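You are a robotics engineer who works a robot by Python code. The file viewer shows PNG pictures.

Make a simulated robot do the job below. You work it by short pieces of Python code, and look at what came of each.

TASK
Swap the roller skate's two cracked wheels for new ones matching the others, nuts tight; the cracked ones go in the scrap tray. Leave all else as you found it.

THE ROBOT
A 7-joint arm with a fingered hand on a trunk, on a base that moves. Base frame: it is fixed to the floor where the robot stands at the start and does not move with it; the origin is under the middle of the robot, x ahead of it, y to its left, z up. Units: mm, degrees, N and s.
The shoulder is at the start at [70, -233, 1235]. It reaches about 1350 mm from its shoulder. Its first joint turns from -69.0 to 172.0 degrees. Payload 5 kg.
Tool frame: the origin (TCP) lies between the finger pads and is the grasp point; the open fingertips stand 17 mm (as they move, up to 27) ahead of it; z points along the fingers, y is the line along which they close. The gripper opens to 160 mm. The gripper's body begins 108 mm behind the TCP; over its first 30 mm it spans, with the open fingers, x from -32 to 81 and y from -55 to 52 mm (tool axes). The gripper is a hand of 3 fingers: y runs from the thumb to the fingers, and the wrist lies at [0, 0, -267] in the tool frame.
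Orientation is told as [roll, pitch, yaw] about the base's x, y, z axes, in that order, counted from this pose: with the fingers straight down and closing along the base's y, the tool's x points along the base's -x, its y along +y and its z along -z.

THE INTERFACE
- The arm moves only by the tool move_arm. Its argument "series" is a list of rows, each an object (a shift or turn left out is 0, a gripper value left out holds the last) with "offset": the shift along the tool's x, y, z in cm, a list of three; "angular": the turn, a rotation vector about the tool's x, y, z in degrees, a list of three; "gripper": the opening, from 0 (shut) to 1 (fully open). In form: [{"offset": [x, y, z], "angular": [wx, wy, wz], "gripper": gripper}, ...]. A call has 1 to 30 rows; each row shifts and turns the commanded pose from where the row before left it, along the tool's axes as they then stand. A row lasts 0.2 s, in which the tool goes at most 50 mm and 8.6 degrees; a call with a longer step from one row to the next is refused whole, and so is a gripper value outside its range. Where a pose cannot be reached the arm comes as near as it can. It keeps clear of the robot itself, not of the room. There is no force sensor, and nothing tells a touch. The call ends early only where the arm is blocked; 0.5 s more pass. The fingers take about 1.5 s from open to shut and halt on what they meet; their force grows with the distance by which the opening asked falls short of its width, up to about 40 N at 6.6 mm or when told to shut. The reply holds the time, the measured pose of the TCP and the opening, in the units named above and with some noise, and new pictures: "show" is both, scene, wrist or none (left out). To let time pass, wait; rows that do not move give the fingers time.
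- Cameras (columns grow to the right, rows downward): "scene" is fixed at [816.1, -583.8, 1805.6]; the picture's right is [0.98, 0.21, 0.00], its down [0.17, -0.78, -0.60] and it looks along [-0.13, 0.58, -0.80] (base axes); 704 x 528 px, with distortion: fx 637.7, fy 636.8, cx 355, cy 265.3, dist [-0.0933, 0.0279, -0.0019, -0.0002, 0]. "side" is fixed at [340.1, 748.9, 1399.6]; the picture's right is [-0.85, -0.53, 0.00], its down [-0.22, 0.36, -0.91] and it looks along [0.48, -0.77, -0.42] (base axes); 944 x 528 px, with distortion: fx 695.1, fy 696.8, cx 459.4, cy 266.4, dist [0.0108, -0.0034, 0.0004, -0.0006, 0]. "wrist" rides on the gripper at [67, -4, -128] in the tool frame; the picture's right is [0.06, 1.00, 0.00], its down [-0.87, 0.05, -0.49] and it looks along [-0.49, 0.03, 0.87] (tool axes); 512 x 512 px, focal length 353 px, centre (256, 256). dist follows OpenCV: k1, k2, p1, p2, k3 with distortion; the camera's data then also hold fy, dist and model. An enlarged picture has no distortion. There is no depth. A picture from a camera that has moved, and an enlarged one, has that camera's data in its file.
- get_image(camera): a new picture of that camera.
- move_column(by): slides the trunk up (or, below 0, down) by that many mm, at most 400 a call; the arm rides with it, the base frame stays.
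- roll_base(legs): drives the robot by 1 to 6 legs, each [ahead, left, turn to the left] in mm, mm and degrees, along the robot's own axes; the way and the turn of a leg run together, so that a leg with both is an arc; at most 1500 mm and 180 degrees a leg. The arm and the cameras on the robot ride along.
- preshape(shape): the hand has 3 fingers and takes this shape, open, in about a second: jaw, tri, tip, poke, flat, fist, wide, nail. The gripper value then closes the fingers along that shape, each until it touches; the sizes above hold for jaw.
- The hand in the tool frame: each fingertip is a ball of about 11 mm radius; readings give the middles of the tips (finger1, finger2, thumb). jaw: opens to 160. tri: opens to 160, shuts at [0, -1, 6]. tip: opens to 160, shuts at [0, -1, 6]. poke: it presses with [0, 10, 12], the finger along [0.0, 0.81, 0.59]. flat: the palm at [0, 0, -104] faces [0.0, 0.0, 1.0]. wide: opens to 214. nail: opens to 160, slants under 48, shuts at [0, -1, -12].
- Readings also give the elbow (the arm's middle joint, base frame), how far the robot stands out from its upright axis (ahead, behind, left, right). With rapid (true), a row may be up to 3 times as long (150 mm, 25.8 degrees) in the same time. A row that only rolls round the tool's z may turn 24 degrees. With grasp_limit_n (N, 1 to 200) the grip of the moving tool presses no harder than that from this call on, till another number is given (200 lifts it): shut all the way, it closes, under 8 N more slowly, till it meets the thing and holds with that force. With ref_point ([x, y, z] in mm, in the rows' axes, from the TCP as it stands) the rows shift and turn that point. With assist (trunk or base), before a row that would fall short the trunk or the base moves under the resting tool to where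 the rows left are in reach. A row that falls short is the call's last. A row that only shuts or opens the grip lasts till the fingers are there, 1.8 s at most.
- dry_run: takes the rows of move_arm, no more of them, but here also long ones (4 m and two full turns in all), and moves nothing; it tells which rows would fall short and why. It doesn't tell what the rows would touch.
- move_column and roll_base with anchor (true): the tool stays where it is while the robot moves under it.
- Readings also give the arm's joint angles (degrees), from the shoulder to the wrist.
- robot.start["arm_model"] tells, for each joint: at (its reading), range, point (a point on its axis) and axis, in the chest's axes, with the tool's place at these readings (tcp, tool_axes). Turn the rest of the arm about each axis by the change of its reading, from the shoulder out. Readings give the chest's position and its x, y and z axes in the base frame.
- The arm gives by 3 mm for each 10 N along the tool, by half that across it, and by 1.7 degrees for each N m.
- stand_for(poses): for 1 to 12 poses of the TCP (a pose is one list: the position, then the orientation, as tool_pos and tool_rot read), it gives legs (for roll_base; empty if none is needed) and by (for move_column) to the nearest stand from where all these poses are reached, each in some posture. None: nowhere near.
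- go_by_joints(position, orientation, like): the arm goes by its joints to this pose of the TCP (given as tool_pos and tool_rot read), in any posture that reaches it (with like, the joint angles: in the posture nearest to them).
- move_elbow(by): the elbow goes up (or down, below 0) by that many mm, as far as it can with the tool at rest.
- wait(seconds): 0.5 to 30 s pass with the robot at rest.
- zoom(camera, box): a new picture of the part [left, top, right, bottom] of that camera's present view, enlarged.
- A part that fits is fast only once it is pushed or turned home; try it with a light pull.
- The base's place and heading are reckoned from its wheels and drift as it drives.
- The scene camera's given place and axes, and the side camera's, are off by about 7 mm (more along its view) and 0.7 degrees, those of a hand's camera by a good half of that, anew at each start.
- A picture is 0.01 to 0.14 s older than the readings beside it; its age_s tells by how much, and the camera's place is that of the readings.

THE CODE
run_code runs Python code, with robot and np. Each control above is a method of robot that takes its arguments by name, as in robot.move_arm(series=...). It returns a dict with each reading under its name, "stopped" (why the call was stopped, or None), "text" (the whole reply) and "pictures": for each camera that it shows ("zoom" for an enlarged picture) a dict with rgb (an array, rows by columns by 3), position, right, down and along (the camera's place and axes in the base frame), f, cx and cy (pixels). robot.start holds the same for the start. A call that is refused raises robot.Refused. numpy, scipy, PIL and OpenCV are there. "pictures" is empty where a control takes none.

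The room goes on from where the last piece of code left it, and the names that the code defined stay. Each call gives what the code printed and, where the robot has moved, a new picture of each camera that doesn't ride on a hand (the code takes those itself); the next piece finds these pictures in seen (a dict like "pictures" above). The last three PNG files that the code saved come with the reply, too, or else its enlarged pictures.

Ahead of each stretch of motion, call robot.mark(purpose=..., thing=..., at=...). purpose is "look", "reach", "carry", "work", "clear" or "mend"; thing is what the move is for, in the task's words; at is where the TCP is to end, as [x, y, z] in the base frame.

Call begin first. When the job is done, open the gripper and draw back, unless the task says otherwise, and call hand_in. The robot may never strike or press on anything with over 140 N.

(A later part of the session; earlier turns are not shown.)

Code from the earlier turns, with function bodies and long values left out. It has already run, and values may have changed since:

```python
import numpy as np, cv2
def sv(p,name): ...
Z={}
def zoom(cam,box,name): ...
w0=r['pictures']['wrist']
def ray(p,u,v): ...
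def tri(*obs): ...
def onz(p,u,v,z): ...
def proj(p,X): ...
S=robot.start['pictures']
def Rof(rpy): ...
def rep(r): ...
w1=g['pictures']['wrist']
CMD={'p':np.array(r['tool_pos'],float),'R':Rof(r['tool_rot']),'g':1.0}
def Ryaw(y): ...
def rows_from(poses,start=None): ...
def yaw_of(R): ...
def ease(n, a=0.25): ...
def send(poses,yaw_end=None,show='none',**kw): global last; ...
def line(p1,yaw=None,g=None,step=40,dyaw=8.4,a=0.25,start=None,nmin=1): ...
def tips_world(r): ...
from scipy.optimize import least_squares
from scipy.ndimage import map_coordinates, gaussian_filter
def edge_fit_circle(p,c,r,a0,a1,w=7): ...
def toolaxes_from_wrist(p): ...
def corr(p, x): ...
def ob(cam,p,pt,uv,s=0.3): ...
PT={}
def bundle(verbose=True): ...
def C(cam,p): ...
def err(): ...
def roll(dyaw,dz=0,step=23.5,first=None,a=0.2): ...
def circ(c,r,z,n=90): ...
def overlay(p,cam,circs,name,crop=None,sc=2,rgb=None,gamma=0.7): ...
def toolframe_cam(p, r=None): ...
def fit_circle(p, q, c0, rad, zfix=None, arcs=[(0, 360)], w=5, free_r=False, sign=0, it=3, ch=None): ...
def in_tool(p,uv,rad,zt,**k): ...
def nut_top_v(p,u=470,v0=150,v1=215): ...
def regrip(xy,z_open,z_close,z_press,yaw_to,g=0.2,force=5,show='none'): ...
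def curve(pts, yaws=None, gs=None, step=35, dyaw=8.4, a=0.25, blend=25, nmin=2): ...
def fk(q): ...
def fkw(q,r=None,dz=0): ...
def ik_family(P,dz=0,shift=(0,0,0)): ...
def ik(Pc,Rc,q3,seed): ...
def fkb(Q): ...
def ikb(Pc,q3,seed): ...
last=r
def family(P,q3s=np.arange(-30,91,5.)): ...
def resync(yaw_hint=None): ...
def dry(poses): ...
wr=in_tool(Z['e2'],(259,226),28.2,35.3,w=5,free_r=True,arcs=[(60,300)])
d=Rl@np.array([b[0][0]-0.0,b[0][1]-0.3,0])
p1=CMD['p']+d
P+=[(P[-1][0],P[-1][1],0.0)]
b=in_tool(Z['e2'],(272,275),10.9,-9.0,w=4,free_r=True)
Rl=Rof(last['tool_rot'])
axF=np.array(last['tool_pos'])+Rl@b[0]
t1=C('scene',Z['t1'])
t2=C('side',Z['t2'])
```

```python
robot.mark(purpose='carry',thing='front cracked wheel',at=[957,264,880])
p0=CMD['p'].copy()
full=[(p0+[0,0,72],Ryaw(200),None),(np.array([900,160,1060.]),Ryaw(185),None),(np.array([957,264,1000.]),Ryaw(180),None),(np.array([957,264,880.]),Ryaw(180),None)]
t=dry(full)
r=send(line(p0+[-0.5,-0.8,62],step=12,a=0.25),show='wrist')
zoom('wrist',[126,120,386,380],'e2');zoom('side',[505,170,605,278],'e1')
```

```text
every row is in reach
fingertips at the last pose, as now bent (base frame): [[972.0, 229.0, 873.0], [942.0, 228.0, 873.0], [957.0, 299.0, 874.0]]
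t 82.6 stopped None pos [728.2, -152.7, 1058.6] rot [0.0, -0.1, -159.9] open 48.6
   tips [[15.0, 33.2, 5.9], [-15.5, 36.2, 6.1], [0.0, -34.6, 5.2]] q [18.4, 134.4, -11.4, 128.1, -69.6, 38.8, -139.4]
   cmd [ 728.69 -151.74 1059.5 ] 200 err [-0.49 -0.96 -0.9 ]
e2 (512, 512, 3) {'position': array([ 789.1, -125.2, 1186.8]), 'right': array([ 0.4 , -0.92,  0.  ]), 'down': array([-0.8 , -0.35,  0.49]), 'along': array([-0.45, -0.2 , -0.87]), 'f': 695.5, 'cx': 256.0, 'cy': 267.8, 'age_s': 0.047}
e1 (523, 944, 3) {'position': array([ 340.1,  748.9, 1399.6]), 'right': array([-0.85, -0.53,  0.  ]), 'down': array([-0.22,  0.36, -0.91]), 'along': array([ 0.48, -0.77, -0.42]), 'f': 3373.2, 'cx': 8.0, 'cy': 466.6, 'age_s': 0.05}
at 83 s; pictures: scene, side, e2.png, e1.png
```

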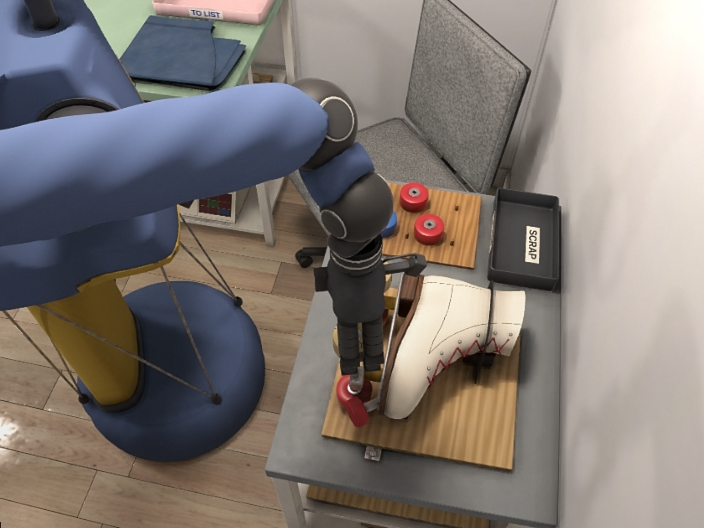

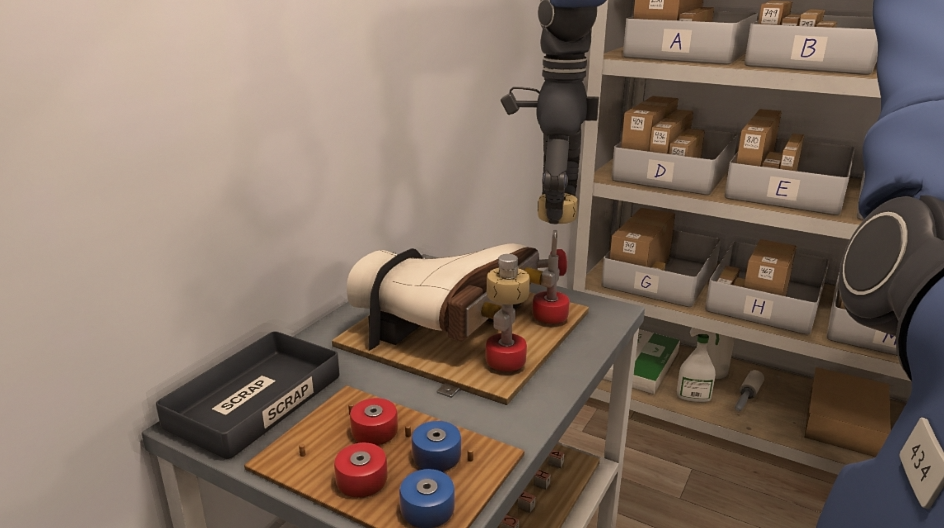

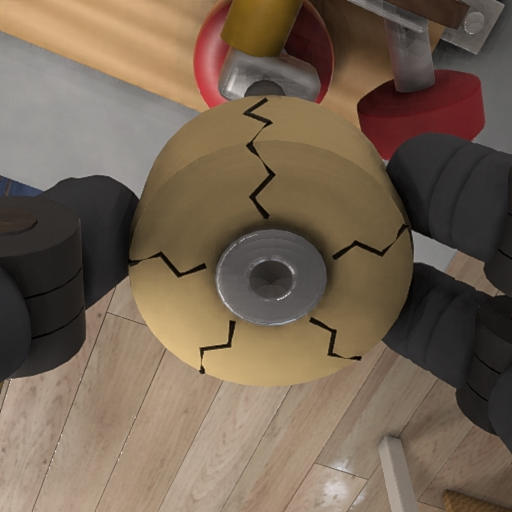

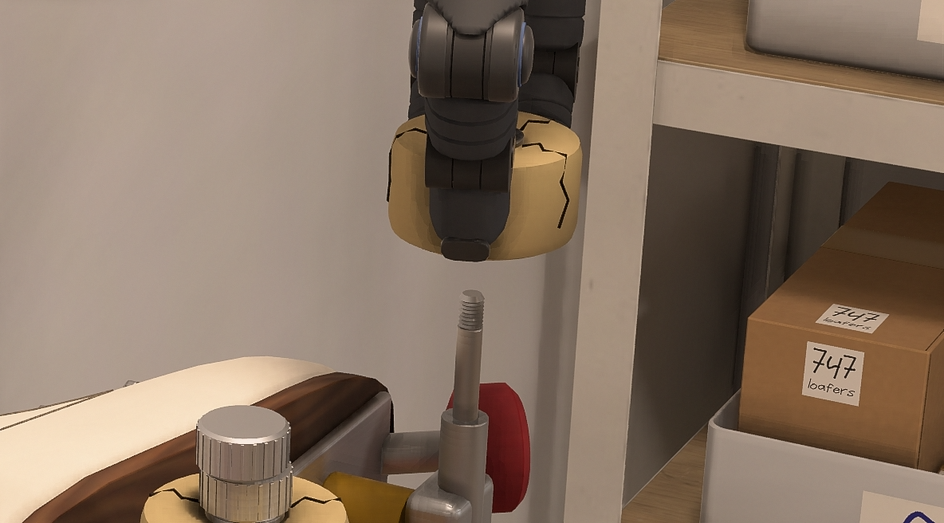

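```python
Z['oldlift_s']=Z['e1'];Z['oldlift_w']=Z['e2'];oldlift=last
p0=CMD['p'].copy()
P=curve([[770,-80,1075],[900,160,1060],[957,264,1000],[957,264,925]],yaws=[196,185,180,180],step=45,blend=[40,60,35],a=0.25)
t=dry(P)
if t.startswith('every'):
    r=send(P,yaw_end=180,show='wrist'); sv(r['pictures']['wrist'],'w5.png')
    zoom('scene',[470,160,600,300],'t3');zoom('side',[145,300,350,465],'t4')
```

```text
every row is in reach
fingertips at the last pose, as now bent (base frame): [[972.0, 230.0, 919.0], [942.0, 228.0, 919.0], [957.0, 299.0, 920.0]]
t 86.5 stopped None pos [957.3, 264.0, 925.3] rot [0.2, -0.1, -179.7] open 48.6
   tips [[15.0, 33.2, 5.9], [-15.5, 36.2, 6.1], [0.0, -34.6, 5.2]] q [-48.0, 145.9, 42.1, 97.1, -65.0, 30.6, -97.7]
   cmd [957. 264. 925.] 180 err [0.3 0.  0.3]
t3 (525, 704, 3) {'position': array([ 816.1, -583.8, 1805.6]), 'right': array([0.98, 0.21, 0.  ]), 'down': array([ 0.17, -0.78, -0.6 ]), 'along': array([-0.13,  0.58, -0.8 ]), 'f': 2351.6, 'cx': -319.6, 'cy': 394.0, 'age_s': 0.027}
t4 (523, 944, 3) {'position': array([ 340.1,  748.9, 1399.6]), 'right': array([-0.85, -0.53,  0.  ]), 'down': array([-0.22,  0.36, -0.91]), 'along': array([ 0.48, -0.77, -0.42]), 'f': 2211.6, 'cx': 1144.3, 'cy': -106.4, 'age_s': 0.049}
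at 86 s; pictures: scene, side, w5.png, t3.png, t4.png
```

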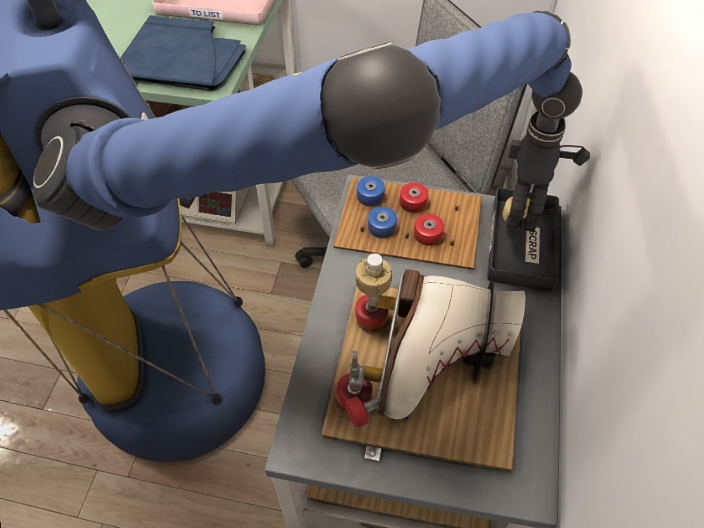

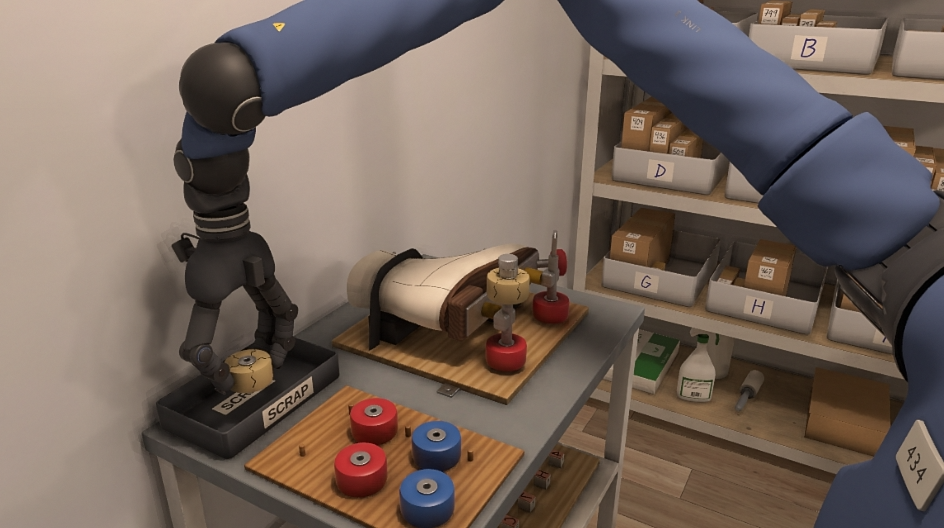

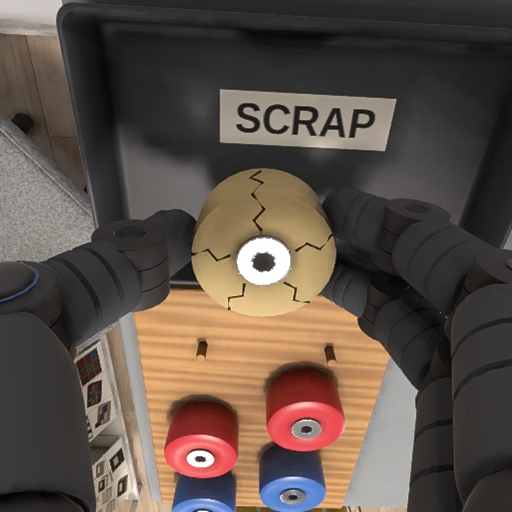

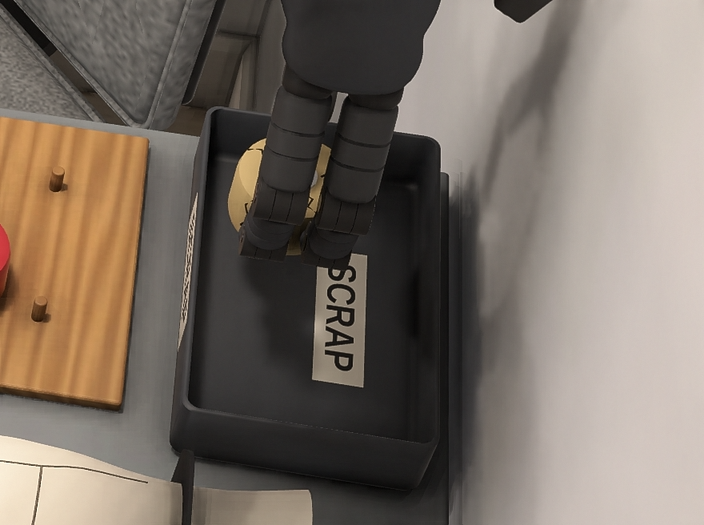

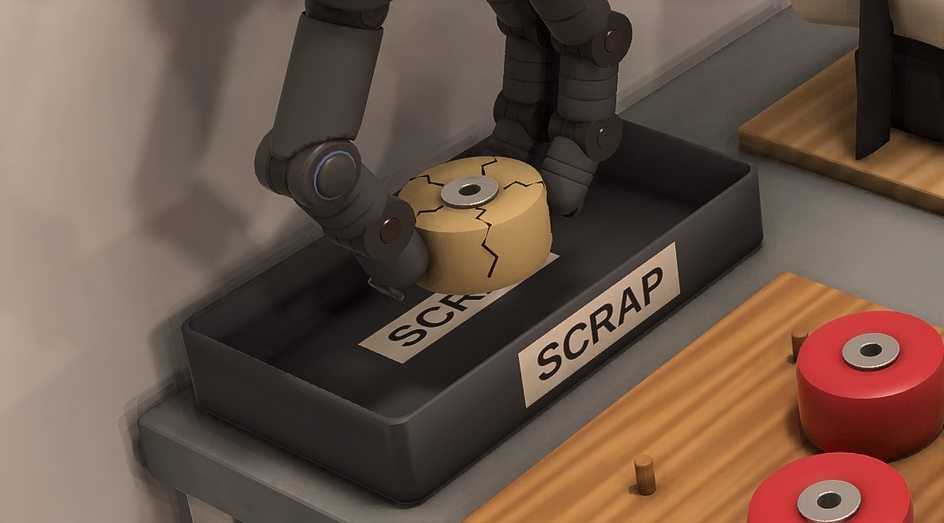

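```python
w5=last['pictures']['wrist'];q5=C('wrist',w5)
for uv,W in [((219.5,89),(1005.1,276.5)),((397,98),(1006.8,187.2)),((386,151),(981.3,186.5)),((220,143),(979.9,276.5))]:
    X=onz(q5,*uv,855.4);print(X,X[:2]-W)
print('red near',onz(q5,306,428,892),PT['rN'],'red far',onz(q5,200,457,892),PT['rF'])
print('wall foot',onz(C('wrist',w1),150,178,0),onz(C('wrist',w1),150,186,80),onz(C('wrist',w0),200,224,80),'table back',onz(C('wrist',w1),300,341,850.5),onz(C('scene',Z['t1']),465,114,850.5))
print('camera housing',tri((C('scene',seen['scene']),590,153),(C('side',seen['side']),172,245)))
print('held wheel',onz(C('side',Z['t4']),470,190,934.3))
```

```text
[1007.43  287.1   855.4 ] [ 2.33 10.6 ]
[1009.96  196.35  855.4 ] [3.16 9.15]
[983.26 195.15 855.4 ] [1.96 8.65]
[980.85 286.21 855.4 ] [0.95 9.71]
red near [792.87 216.57 892.  ] [791.24 208.35 891.97] red far [752.02 292.99 892.  ] [750.25 284.4  892.03]
wall foot [1080.48 -670.94    0.  ] [1083.65 -650.68   80.  ] [1071.03 -550.23   80.  ] table back [1063.11 -209.05  850.5 ] [1047.69  350.61  850.5 ]
camera housing (array([1040.51,  265.66, 1074.48]), [0.4, 0.4])
held wheel [951.44 252.73 934.3 ]
at 86 s; pictures: none, as the robot has not moved
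```

```python
P=curve([[957,269,905],[957,269,880]],step=14,blend=10,a=0.3)
t=dry(P)
if t.startswith('every'):
    r=send(P)
    zoom('side',[145,320,350,465],'t4')
    if abs(r['tool_pos'][2]-880)<3:
        robot.mark(purpose='clear',thing='front cracked wheel',at=[957,269,930])
        p0=CMD['p'].copy()
        r=send([(p0,CMD['R'],0.41),(p0,CMD['R'],0.41)]+line(p0+[0,0,48],step=22,a=0.3))
        robot.mark(purpose='reach',thing='new red wheel',at=[793,216.5,884])
        P=curve([[880,245,945],[793,216.5,945],[793,216.5,925]],yaws=[176,170,170],gs=[0.47,0.5,0.5],step=35,blend=[30,15],a=0.3)
        if dry(P).startswith('every'):
            r=send(P,yaw_end=170,show='wrist')
            zoom('wrist',[156,120,356,320],'e2');zoom('side',[145,320,450,505],'t5')
```

```text
every row is in reach
fingertips at the last pose, as now bent (base frame): [[972.0, 235.0, 874.0], [942.0, 233.0, 874.0], [957.0, 304.0, 875.0]]
t 87.8 stopped None pos [956.8, 266.9, 879.4] rot [0.2, -0.1, -179.7] open 48.6
   tips [[15.0, 33.2, 5.9], [-15.5, 36.2, 6.1], [0.0, -34.6, 5.2]] q [-51.0, 146.0, 41.3, 97.9, -61.9, 27.7, -96.0]
   cmd [957. 269. 880.] 180 err [-0.2 -2.1 -0.6]
t4 (523, 944, 3) {'position': array([ 340.1,  748.9, 1399.6]), 'right': array([-0.85, -0.53,  0.  ]), 'down': array([-0.22,  0.36, -0.91]), 'along': array([ 0.48, -0.77, -0.42]), 'f': 2515.0, 'cx': 1236.5, 'cy': -192.7, 'age_s': 0.051}
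t 90.3 stopped None pos [957.1, 267.5, 927.6] rot [0.2, -0.1, -179.7] open 64.5
   tips [[15.8, 43.0, 5.9], [-15.2, 42.6, 6.9], [-0.2, -44.6, 4.9]] q [-48.0, 146.4, 41.9, 96.8, -64.6, 30.9, -97.5]
   cmd [957. 269. 928.] 180 err [ 0.1 -1.5 -0.4]
every row is in reach
fingertips at the last pose, as now bent (base frame): [[800.0, 171.0, 919.0], [771.0, 176.0, 917.0], [801.0, 259.0, 919.0]]
t 92.5 stopped None pos [794.1, 219.0, 925.0] rot [-0.1, -0.1, 169.9] open 78.3
   tips [[15.0, 49.8, 5.6], [-14.8, 50.7, 7.2], [-0.3, -51.3, 5.5]] q [-41.4, 137.3, 46.0, 121.7, -66.1, 24.6, -71.9]
   cmd [793.  216.5 925. ] 170 err [1.1 2.5 0. ]
e2 (512, 512, 3) {'position': array([ 861.5,  210.4, 1051.9]), 'right': array([-0.11, -0.99, -0.  ]), 'down': array([-0.86,  0.1 ,  0.49]), 'along': array([-0.49,  0.06, -0.87]), 'f': 904.2, 'cx': 256.0, 'cy': 348.2, 'age_s': 0.052}
t5 (523, 944, 3) {'position': array([ 340.1,  748.9, 1399.6]), 'right': array([-0.85, -0.53,  0.  ]), 'down': array([-0.22,  0.36, -0.91]), 'along': array([ 0.48, -0.77, -0.42]), 'f': 1971.8, 'cx': 929.7, 'cy': -151.1, 'age_s': 0.021}
at 92 s; pictures: scene, side, t4.png, e2.png, t5.png
```

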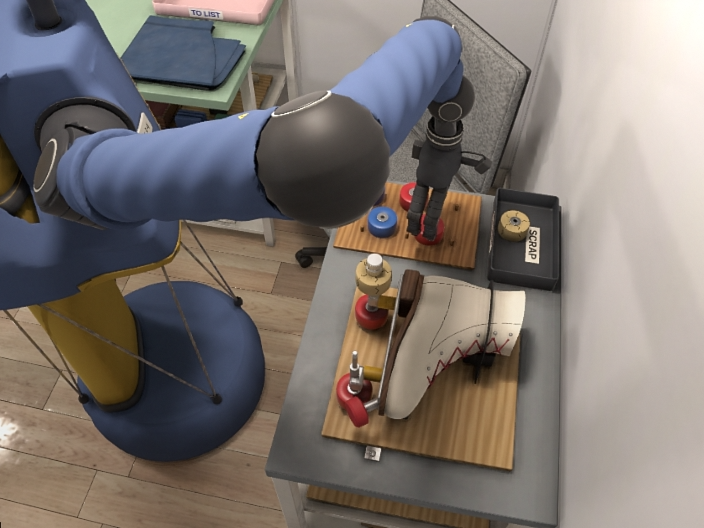

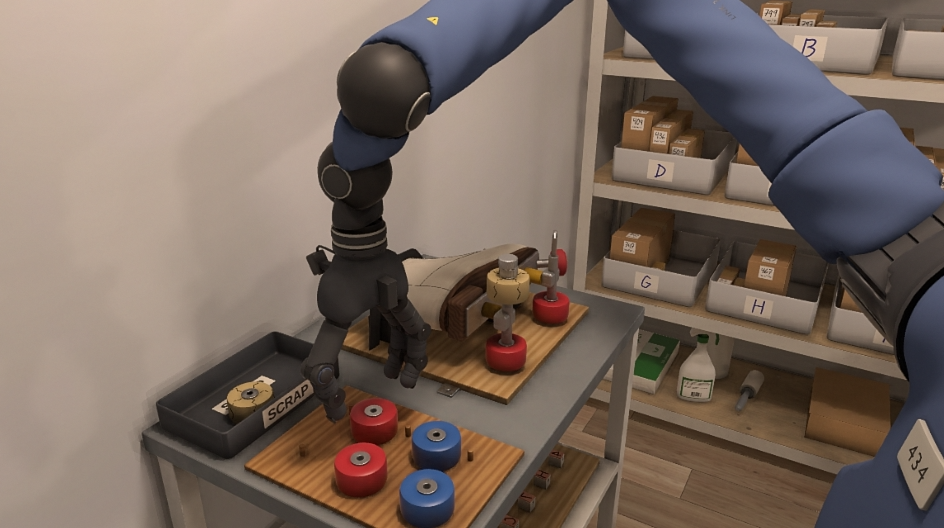

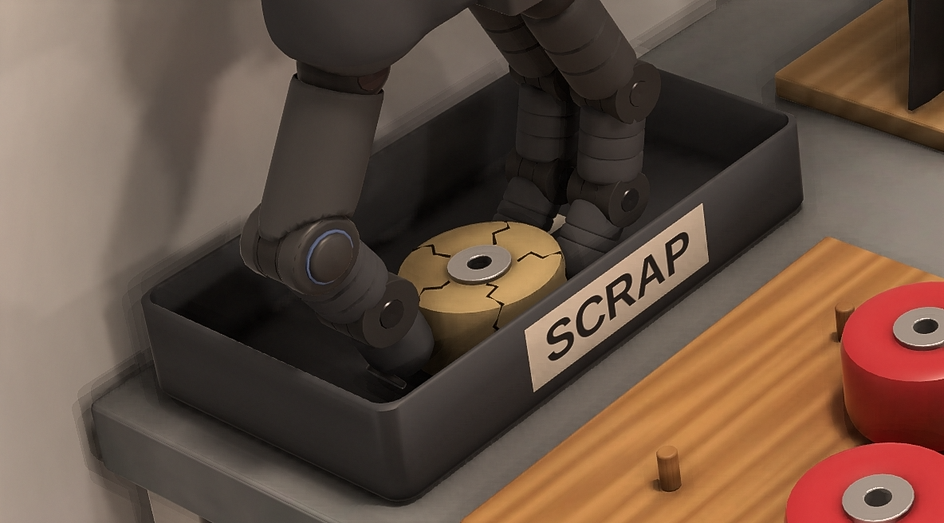

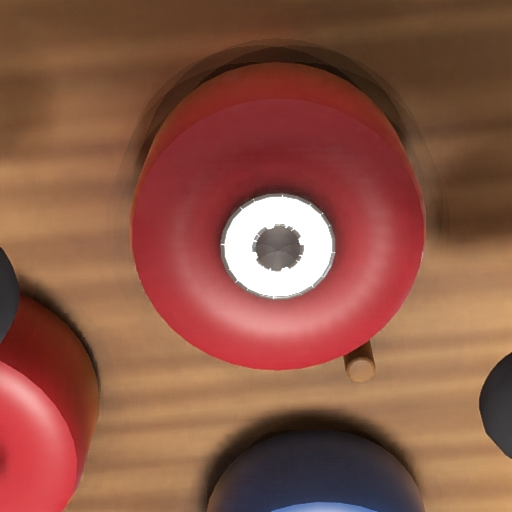

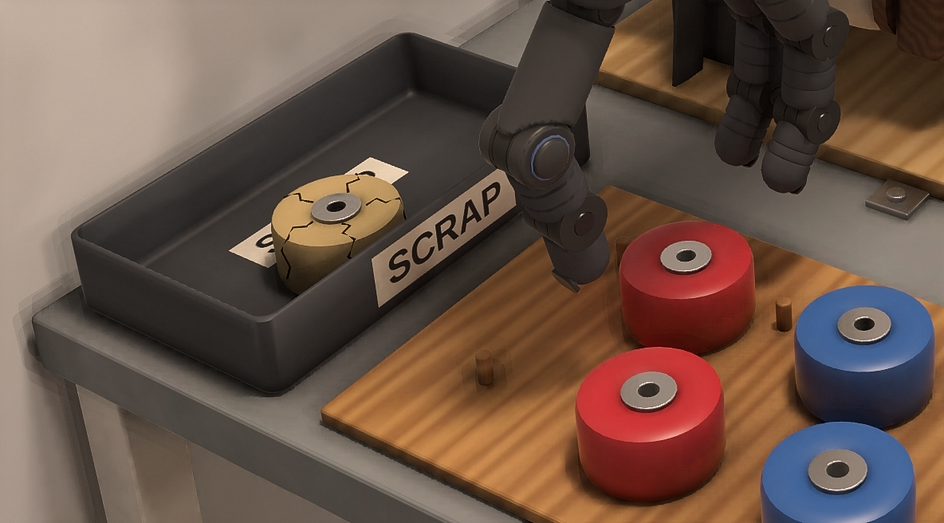

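```python
def centre_on_wheel(uv,zt,aim=(0.0,0.5)):
    b=in_tool(Z['e2'],uv,11.0,zt,w=4,free_r=True);print('bearing',b)
    wr=in_tool(Z['e2'],(uv[0],uv[1]-4),28.2,zt+2,w=5,free_r=True,arcs=[(70,290)]);print('rim',wr)
    Rl=Rof(last['tool_rot']);print('at',np.array(last['tool_pos'])+Rl@wr[0])
    d=Rl@np.array([wr[0][0]-aim[0],wr[0][1]-aim[1],0]);d[2]=0;return d
d=centre_on_wheel((278,246),33)
p1=CMD['p']+d;p1[2]=883.5;print(d,p1)
P=curve([[p1[0],p1[1],913],p1],step=14,blend=8,a=0.3)
P+=[(P[-1][0],P[-1][1],0.0)]
r=send(P,grasp_limit_n=20,show='wrist')
zoom('wrist',[126,120,386,380],'e2');zoom('side',[300,340,450,480],'e1')
```

```text
bearing (array([-0.97,  2.48, 33.  ]), np.float64(10.272465203870524), np.float64(0.04036936783891054))
rim (array([-1.15,  2.49, 35.  ]), np.float64(28.050616908157657), np.float64(0.05127537062430676))
at [792.48 216.82 890.  ]
[-1.48 -1.76  0.  ] [791.52 214.74 883.5 ]
t 95.6 stopped None pos [791.6, 215.0, 881.3] rot [-0.1, -0.1, 169.9] open 48.0
   tips [[14.8, 35.1, 5.8], [-15.4, 33.2, 6.1], [0.0, -34.5, 3.7]] q [-44.7, 136.8, 45.1, 122.9, -64.1, 20.4, -71.0]
   cmd [791.52 214.74 883.5 ] 170 err [ 0.08  0.26 -2.2 ]
e2 (512, 512, 3) {'position': array([ 858.5,  207.6, 1009.5]), 'right': array([-0.11, -0.99, -0.  ]), 'down': array([-0.86,  0.1 ,  0.49]), 'along': array([-0.49,  0.06, -0.87]), 'f': 695.5, 'cx': 256.0, 'cy': 267.8, 'age_s': 0.026}
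e1 (523, 944, 3) {'position': array([ 340.1,  748.9, 1399.6]), 'right': array([-0.85, -0.53,  0.  ]), 'down': array([-0.22,  0.36, -0.91]), 'along': array([ 0.48, -0.77, -0.42]), 'f': 2607.0, 'cx': 788.0, 'cy': -275.0, 'age_s': 0.029}
at 96 s; pictures: scene, side, e2.png, e1.png
```

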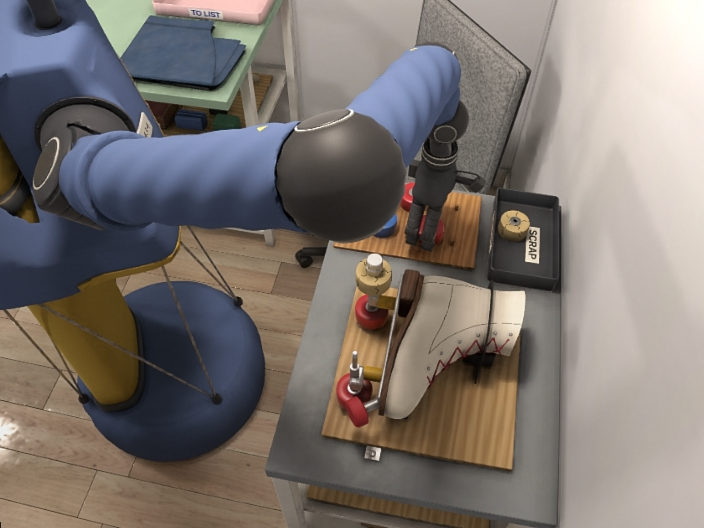

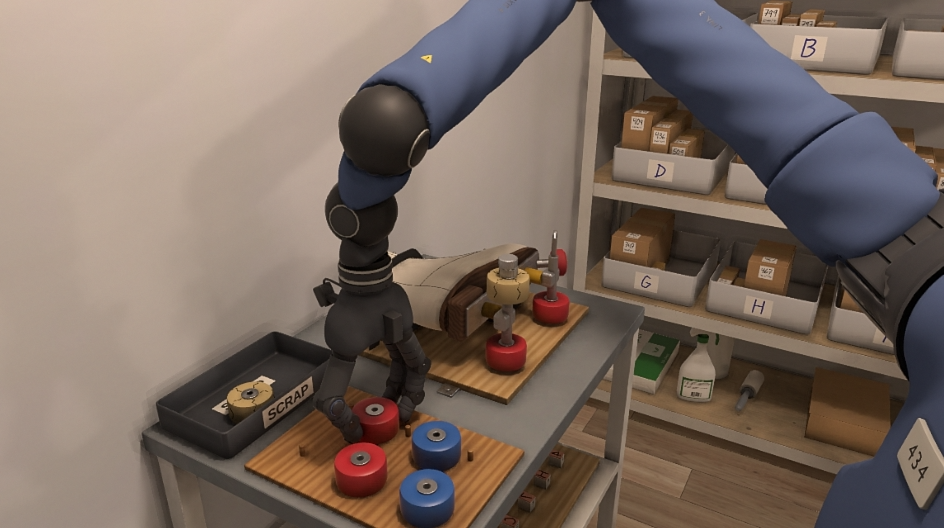

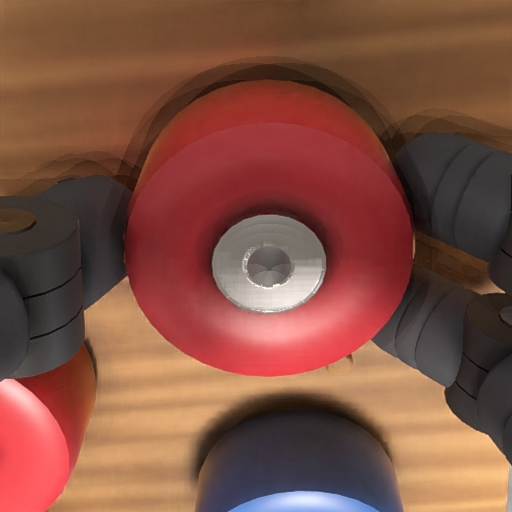

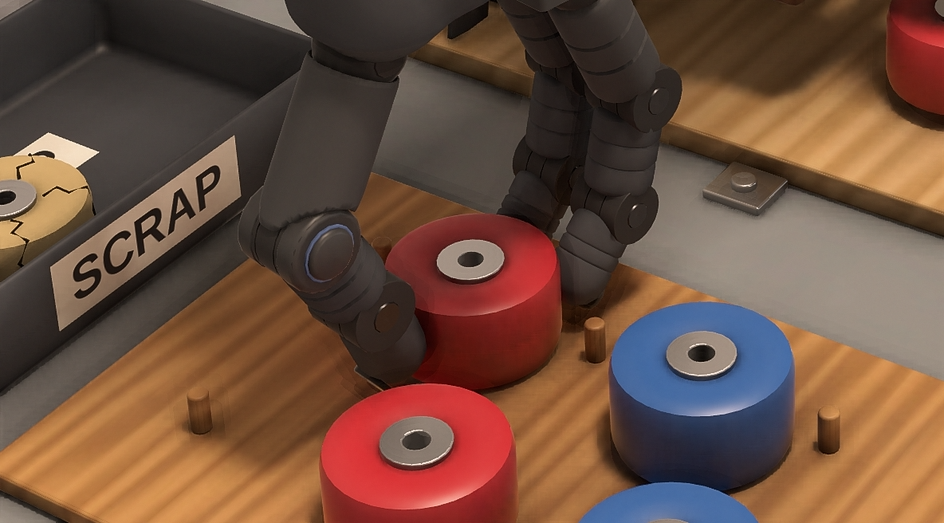

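```python
b=in_tool(Z['e2'],(269,263),10.9,-10.5,w=4);print('bearing',b)
wr=in_tool(Z['e2'],(269,259),28.2,-8.5,w=5,arcs=[(70,290)]);print('rim',wr)
wo=in_tool(Z['oldlift_w'],(271,272),28.2,-7,w=5,arcs=[(70,290)]);print('old rim',wo)
wo=in_tool(Z['oldlift_w'],(271,276),10.9,-9,w=4);print('old bearing',wo)
robot.mark(purpose='carry',thing='new red wheel',at=[727.7,-153,996])
tg=axF-Ryaw(160)@np.array([0.3,0.8,0]);print(tg)
p0=CMD['p'].copy()
P=curve([p0+[0,0,90],[783,160,1085],[tg[0],tg[1]+1,1082],[tg[0],tg[1]+1,1052]],yaws=[170,167,160,160],step=42,blend=[40,50,20],a=0.25)
print([np.round(p[0]).tolist() for p in P])
if dry(P).startswith('every'):
    r=send(P,yaw_end=160,show='wrist')
    zoom('wrist',[126,120,386,380],'e2');zoom('side',[510,185,600,265],'e1');zoom('scene',[315,305,395,385],'e4')
```

```text
bearing (array([  1.64,   0.59, -10.07]), 10.9, np.float64(0.0545742451716702))
rim (array([ 0.9 ,  0.67, -7.16]), 28.2, np.float64(0.061020072912302936))
old rim (array([-2.49,  1.26, -6.34]), 28.2, np.float64(0.06221062997072835))
old bearing (array([-2.24,  1.36, -8.42]), 10.9, np.float64(0.04698288161983921))
[ 727.66 -152.21 1005.61]
[[792.0, 215.0, 894.0], [792.0, 215.0, 909.0], [792.0, 215.0, 933.0], [791.0, 211.0, 967.0], [789.0, 198.0, 1007.0], [786.0, 180.0, 1044.0], [782.0, 152.0, 1074.0], [775.0, 113.0, 1084.0], [767.0, 72.0, 1084.0], [760.0, 31.0, 1084.0], [753.0, -10.0, 1083.0], [746.0, -51.0, 1083.0], [738.0, -92.0, 1083.0], [732.0, -126.0, 1082.0], [728.0, -148.0, 1076.0], [728.0, -151.0, 1062.0], [728.0, -151.0, 1052.0]]
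every row is in reach
fingertips at the last pose, as now bent (base frame): [[730.0, -189.0, 1046.0], [703.0, -177.0, 1046.0], [740.0, -119.0, 1048.0]]
t 99.4 stopped None pos [728.1, -149.5, 1050.2] rot [0.2, -0.2, 160.2] open 48.4
   tips [[14.8, 35.1, 5.8], [-15.4, 33.2, 6.1], [0.0, -34.5, 3.7]] q [18.0, 132.7, -10.5, 128.4, -71.1, 37.9, -99.1]
   cmd [ 727.66 -151.21 1052.  ] 160 err [ 0.44  1.71 -1.8 ]
e2 (512, 512, 3) {'position': array([ 793.6, -168.4, 1178.6]), 'right': array([-0.28, -0.96,  0.  ]), 'down': array([-0.83,  0.25,  0.49]), 'along': array([-0.48,  0.14, -0.87]), 'f': 695.5, 'cx': 256.0, 'cy': 267.8, 'age_s': 0.052}
e1 (523, 944, 3) {'position': array([ 340.1,  748.9, 1399.6]), 'right': array([-0.85, -0.53,  0.  ]), 'down': array([-0.22,  0.36, -0.91]), 'along': array([ 0.48, -0.77, -0.42]), 'f': 4555.5, 'cx': -154.6, 'cy': 532.1, 'age_s': 0.022}
e4 (525, 704, 3) {'position': array([ 816.1, -583.8, 1805.6]), 'right': array([0.98, 0.21, 0.  ]), 'down': array([ 0.17, -0.78, -0.6 ]), 'along': array([-0.13,  0.58, -0.8 ]), 'f': 4148.5, 'cx': 351.9, 'cy': -258.7, 'age_s': 0.033}
at 99 s; pictures: scene, side, e2.png, e1.png, e4.png
```

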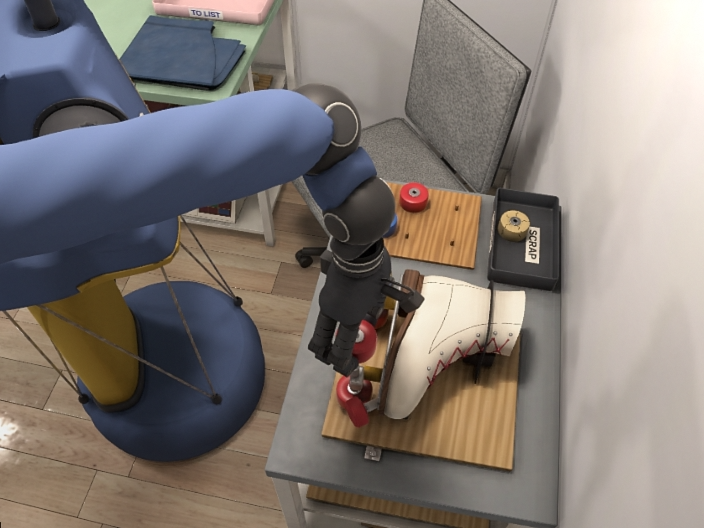

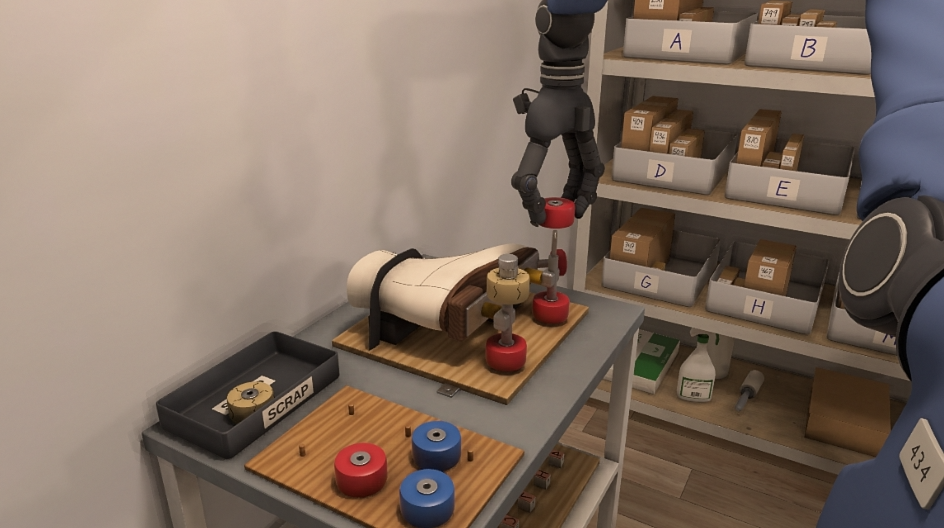

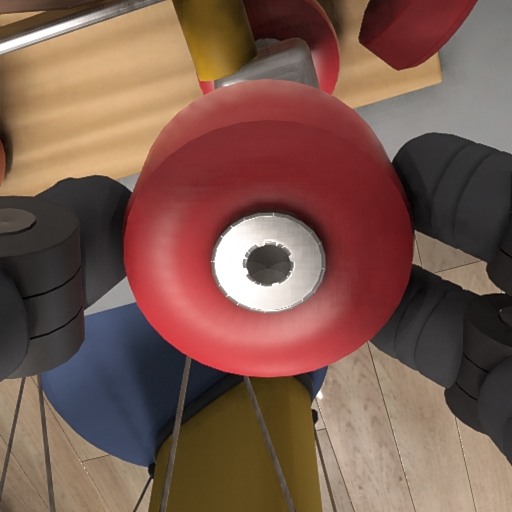

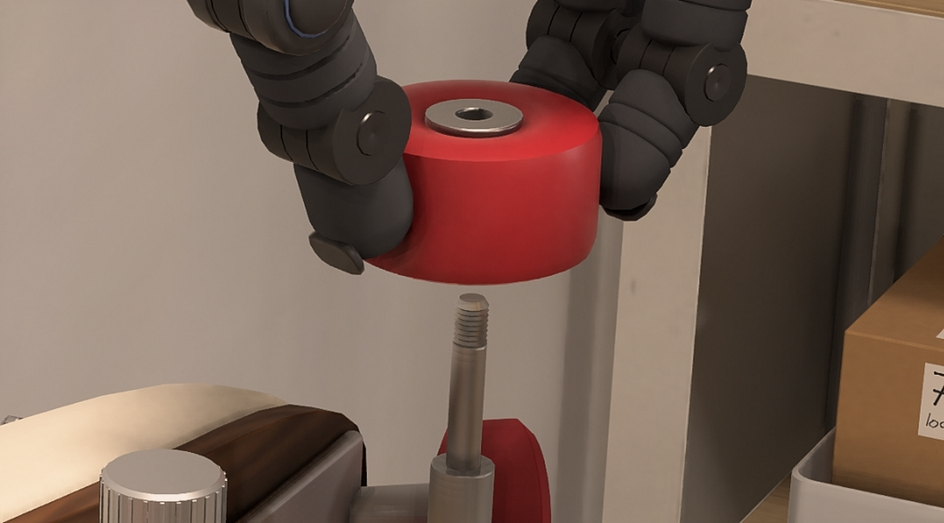

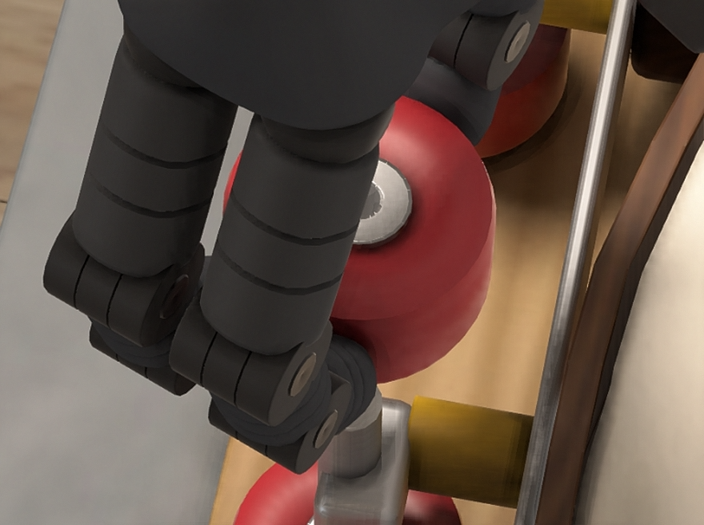

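```python
def multi_fit(views,c0,rad,w=4,free_r=False,it=3):
    # views: (picture, camera, arcs); one horizontal circle fitted to edges in all views
    c=np.array(c0,float)
    for k in range(it):
        data=[]
        for p,q,arcs in views:
            im=gaussian_filter(p['rgb'].astype(float),(0.8,0.8,0))
            for a in np.radians(np.concatenate([np.arange(a,b,4.) for a,b in arcs])):
                e=np.array([np.cos(a),np.sin(a),0]);u=proj(q,c+rad*e);t=proj(q,c+rad*np.array([np.cos(a+.01),np.sin(a+.01),0]))-u
                n=np.array([t[1],-t[0]]);n/=np.linalg.norm(n)
                s=np.arange(-w,w+.01,0.25);x=u[0]+s*n[0];y=u[1]+s*n[1]
                v=np.stack([map_coordinates(im[...,j],[y,x],order=1) for j in range(3)],1)
                i=np.linalg.norm(np.gradient(v,axis=0),axis=1).argmax();data.append((q,e,n,np.array([x[i],y[i]])))
        def res(x): return [n@(proj(q,x[:3]+(x[3] if free_r else rad)*e)-u) for q,e,n,u in data]+[0.01*(x[3]-rad)]
        s=least_squares(res,np.r_[c,rad],loss='cauchy',f_scale=0.7);c=s.x[:3]
        if free_r: rad=s.x[3]
    return c,rad,np.median(abs(s.fun))
qs=C('side',Z['e1']);qc=C('scene',Z['e4'])
c,_=tri((qs,474,115),(qc,364,200));print(c,_)
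m=multi_fit([(Z['e1'],qs,[(0,360)]),(Z['e4'],qc,[(-80,70)])],c,10.9,w=3);print(m)
m2=multi_fit([(Z['e1'],qs,[(70,200)]),(Z['e4'],qc,[(-80,50)])],m[0]-[0,0,2],28.2,w=4);print(m2)
print('axle tip px',proj(qs,[725.2,-157.7,1015.8]),proj(qs,[725.2,-157.7,972]),proj(qs,[725.2,-157.7,1060]))
overlay(Z['e1'],'side',[(circ(m[0],10.9,m[0][2]),(0,255,0)),(circ(m[0],28.3,m[0][2]-2),(0,255,0)),(circ(m[0],27,m[0][2]-31),(0,255,255)),(np.array([[725.2,-157.7,z] for z in np.arange(960,1065,2.)]),(255,255,0))],'o1.png',crop=(300,60,680,500));
overlay(Z['e4'],'scene',[(circ(m[0],10.9,m[0][2]),(0,255,0)),(circ(m[0],28.3,m[0][2]-2),(0,255,0)),(circ(m[0],27,m[0][2]-31),(0,255,255)),(np.array([[725.2,-157.7,z] for z in np.arange(960,1065,2.)]),(255,255,0))],'o2.png',crop=(200,60,560,500));
```

```text
[ 726.66 -155.7  1059.32] [0.6, 0.6]
(array([ 726.07, -155.65, 1059.49]), 10.9, np.float64(0.5353397075184172))
(array([ 726.1 , -155.45, 1058.74]), 28.2, np.float64(0.7963637355386771))
axle tip px [470.27 293.33] [459.75 468.4 ] [481.27 110.35]
at 99 s; pictures: o1.png, o2.png
```

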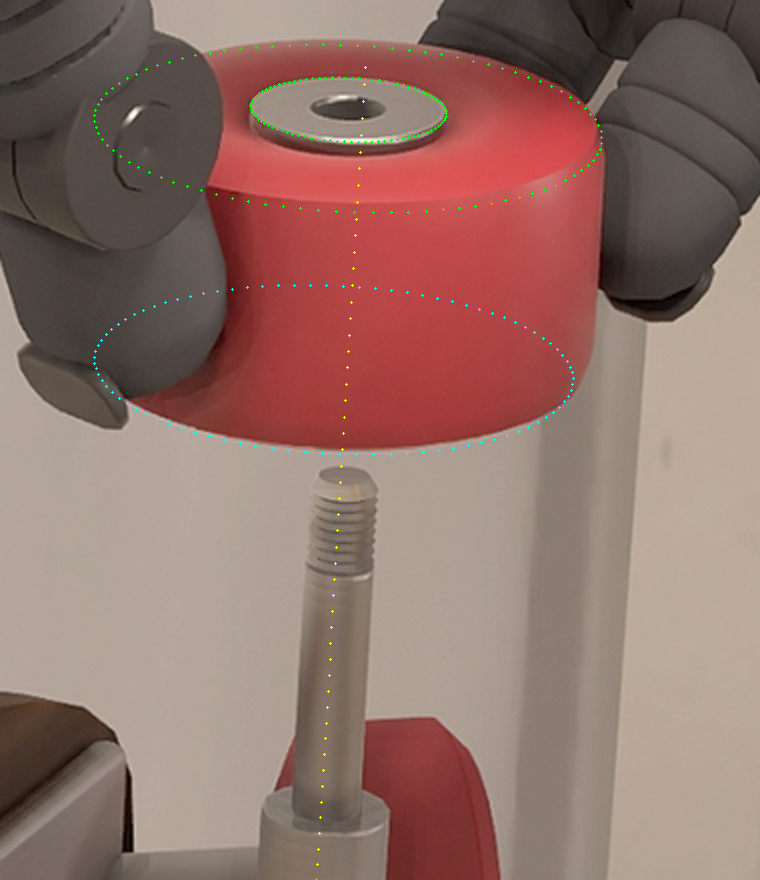

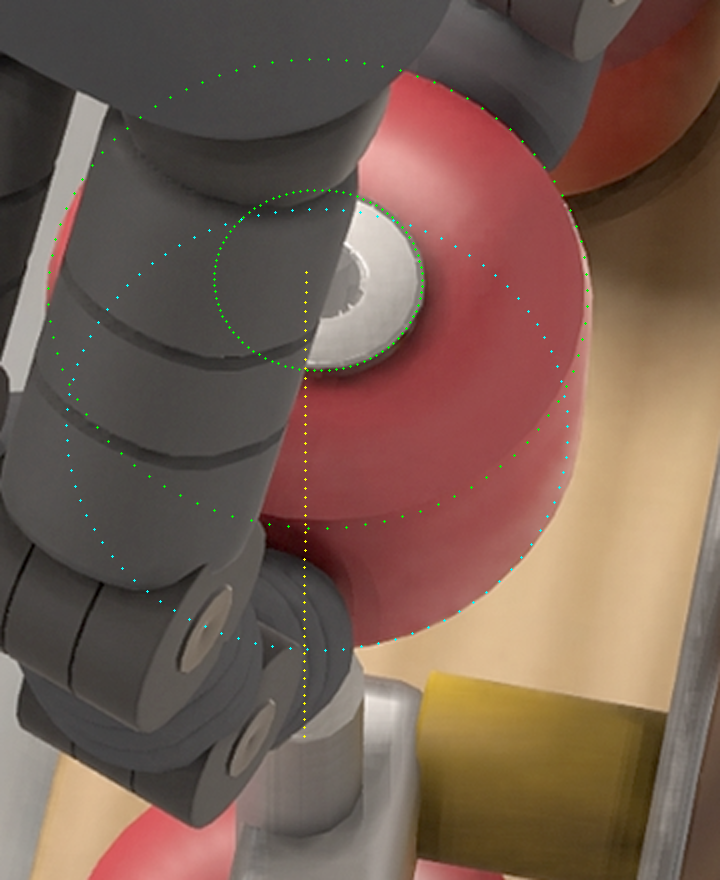

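```python
AXF=np.array([724.8,-157.9])
p0=CMD['p'].copy()
r=send([(p0+[-0.7,-1.7,-4],CMD['R'],None),(p0+[-1.0,-2.4,-8.5],CMD['R'],None)])
def wheel_meas(z,xy,sarc=[(-80,70)],sbox=[510,185,600,265],cbox=[315,305,395,385],show=True):
    zoom('side',sbox,'e1');zoom('scene',cbox,'e4')
    qs=C('side',Z['e1']);qc=C('scene',Z['e4'])
    best=None
    for dz in (-1.5,0,1.5):
        m=multi_fit([(Z['e1'],qs,[(0,360)]),(Z['e4'],qc,sarc)],[xy[0],xy[1],z+dz],10.9,w=4)
        if best is None or m[2]<best[2]: best=m
    m=best;print('bearing top',m)
    if show:
        u=proj(qs,m[0]).astype(int)
        overlay(Z['e1'],'side',[(circ(m[0],10.9,m[0][2]),(0,255,0)),(np.array([[xy[0],xy[1],z] for z in np.arange(960,1065,2.)]),(255,255,0))],'o1.png',crop=(max(0,u[0]-180),max(0,u[1]-70),u[0]+180,min(520,u[1]+330)))
    return m[0]
zoom_=zoom
def zoom(cam,box,name):
    r=robot.zoom(camera=cam,box=box);p=r['pictures']['zoom'];Z[name]=p;sv(p,name+'.png');return p
m=wheel_meas(1051,AXF)
```

```text
t 100.0 stopped None pos [728.0, -154.4, 1041.9] rot [0.1, -0.2, 160.2] open 48.4
   tips [[14.8, 35.1, 5.8], [-15.4, 33.2, 6.1], [0.0, -34.5, 3.7]] q [18.5, 132.0, -11.5, 128.8, -71.0, 36.9, -99.1]
   cmd [ 726.66 -153.61 1043.5 ] 160 err [ 1.34 -0.79 -1.6 ]
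bearing top (array([ 725.26, -159.71, 1051.04]), 10.9, np.float64(0.5521058534681739))
at 100 s; pictures: scene, side, e1.png, e4.png, o1.png
```

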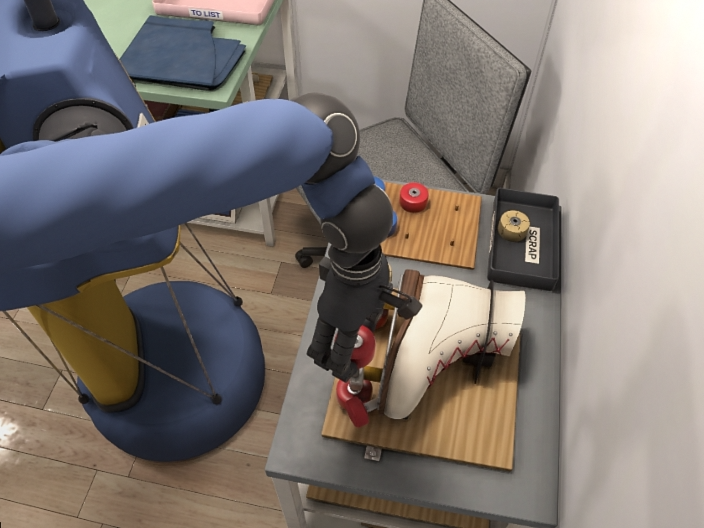

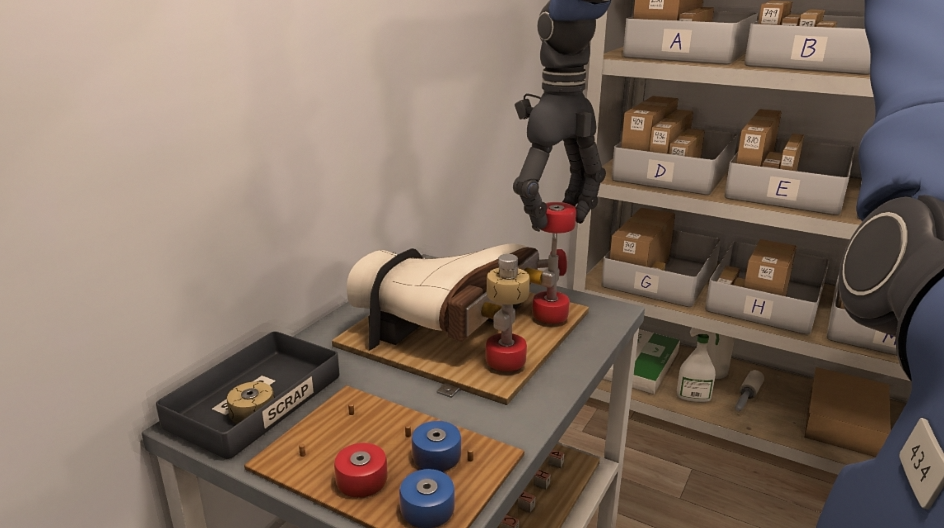

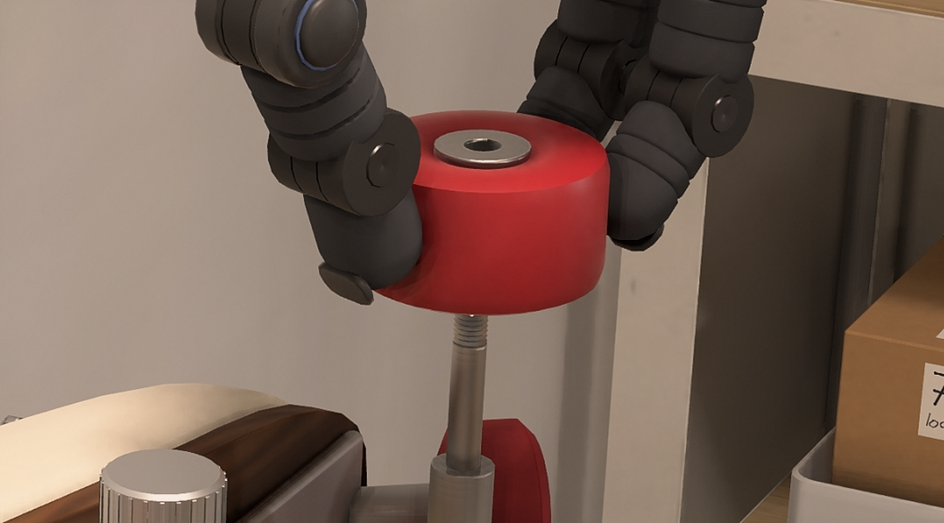

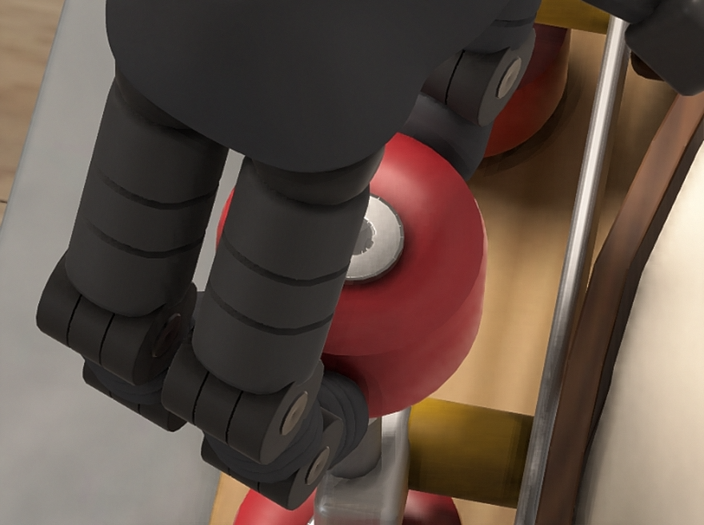

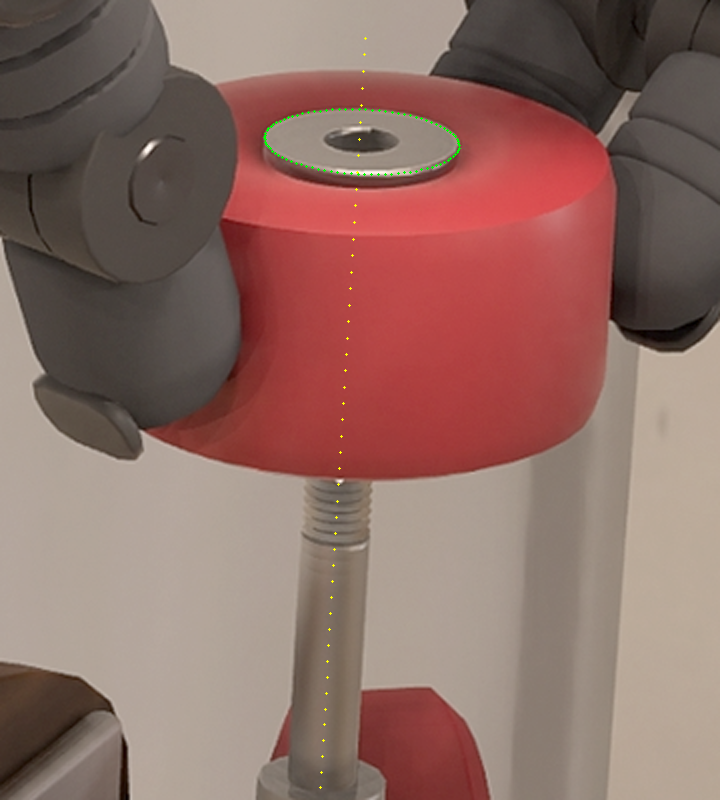

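```python
p0=CMD['p'].copy()
r=send([(p0+[-0.2,1.5,-1.5],CMD['R'],None)])
m=wheel_meas(1049.5,AXF,show=False)
if np.linalg.norm(m[:2]-AXF)<0.9:
    p0=CMD['p'].copy()
    r=send([(p0+[0,0,-2.5],CMD['R'],None),(p0+[0,0,-5],CMD['R'],None),(p0+[0,0,-8],CMD['R'],None)])
    m=wheel_meas(1041.5,AXF)
```

```text
t 100.5 stopped None pos [728.2, -153.4, 1040.7] rot [0.2, -0.2, 160.2] open 48.4
   tips [[14.8, 35.1, 5.8], [-15.4, 33.2, 6.1], [0.0, -34.5, 3.7]] q [18.6, 131.9, -11.6, 129.0, -70.9, 36.7, -98.9]
   cmd [ 726.46 -152.11 1042.  ] 160 err [ 1.74 -1.29 -1.3 ]
bearing top (array([ 724.42, -159.57, 1049.52]), 10.9, np.float64(0.3735013664050444))
at 101 s; pictures: scene, side, e1.png, e4.png
```

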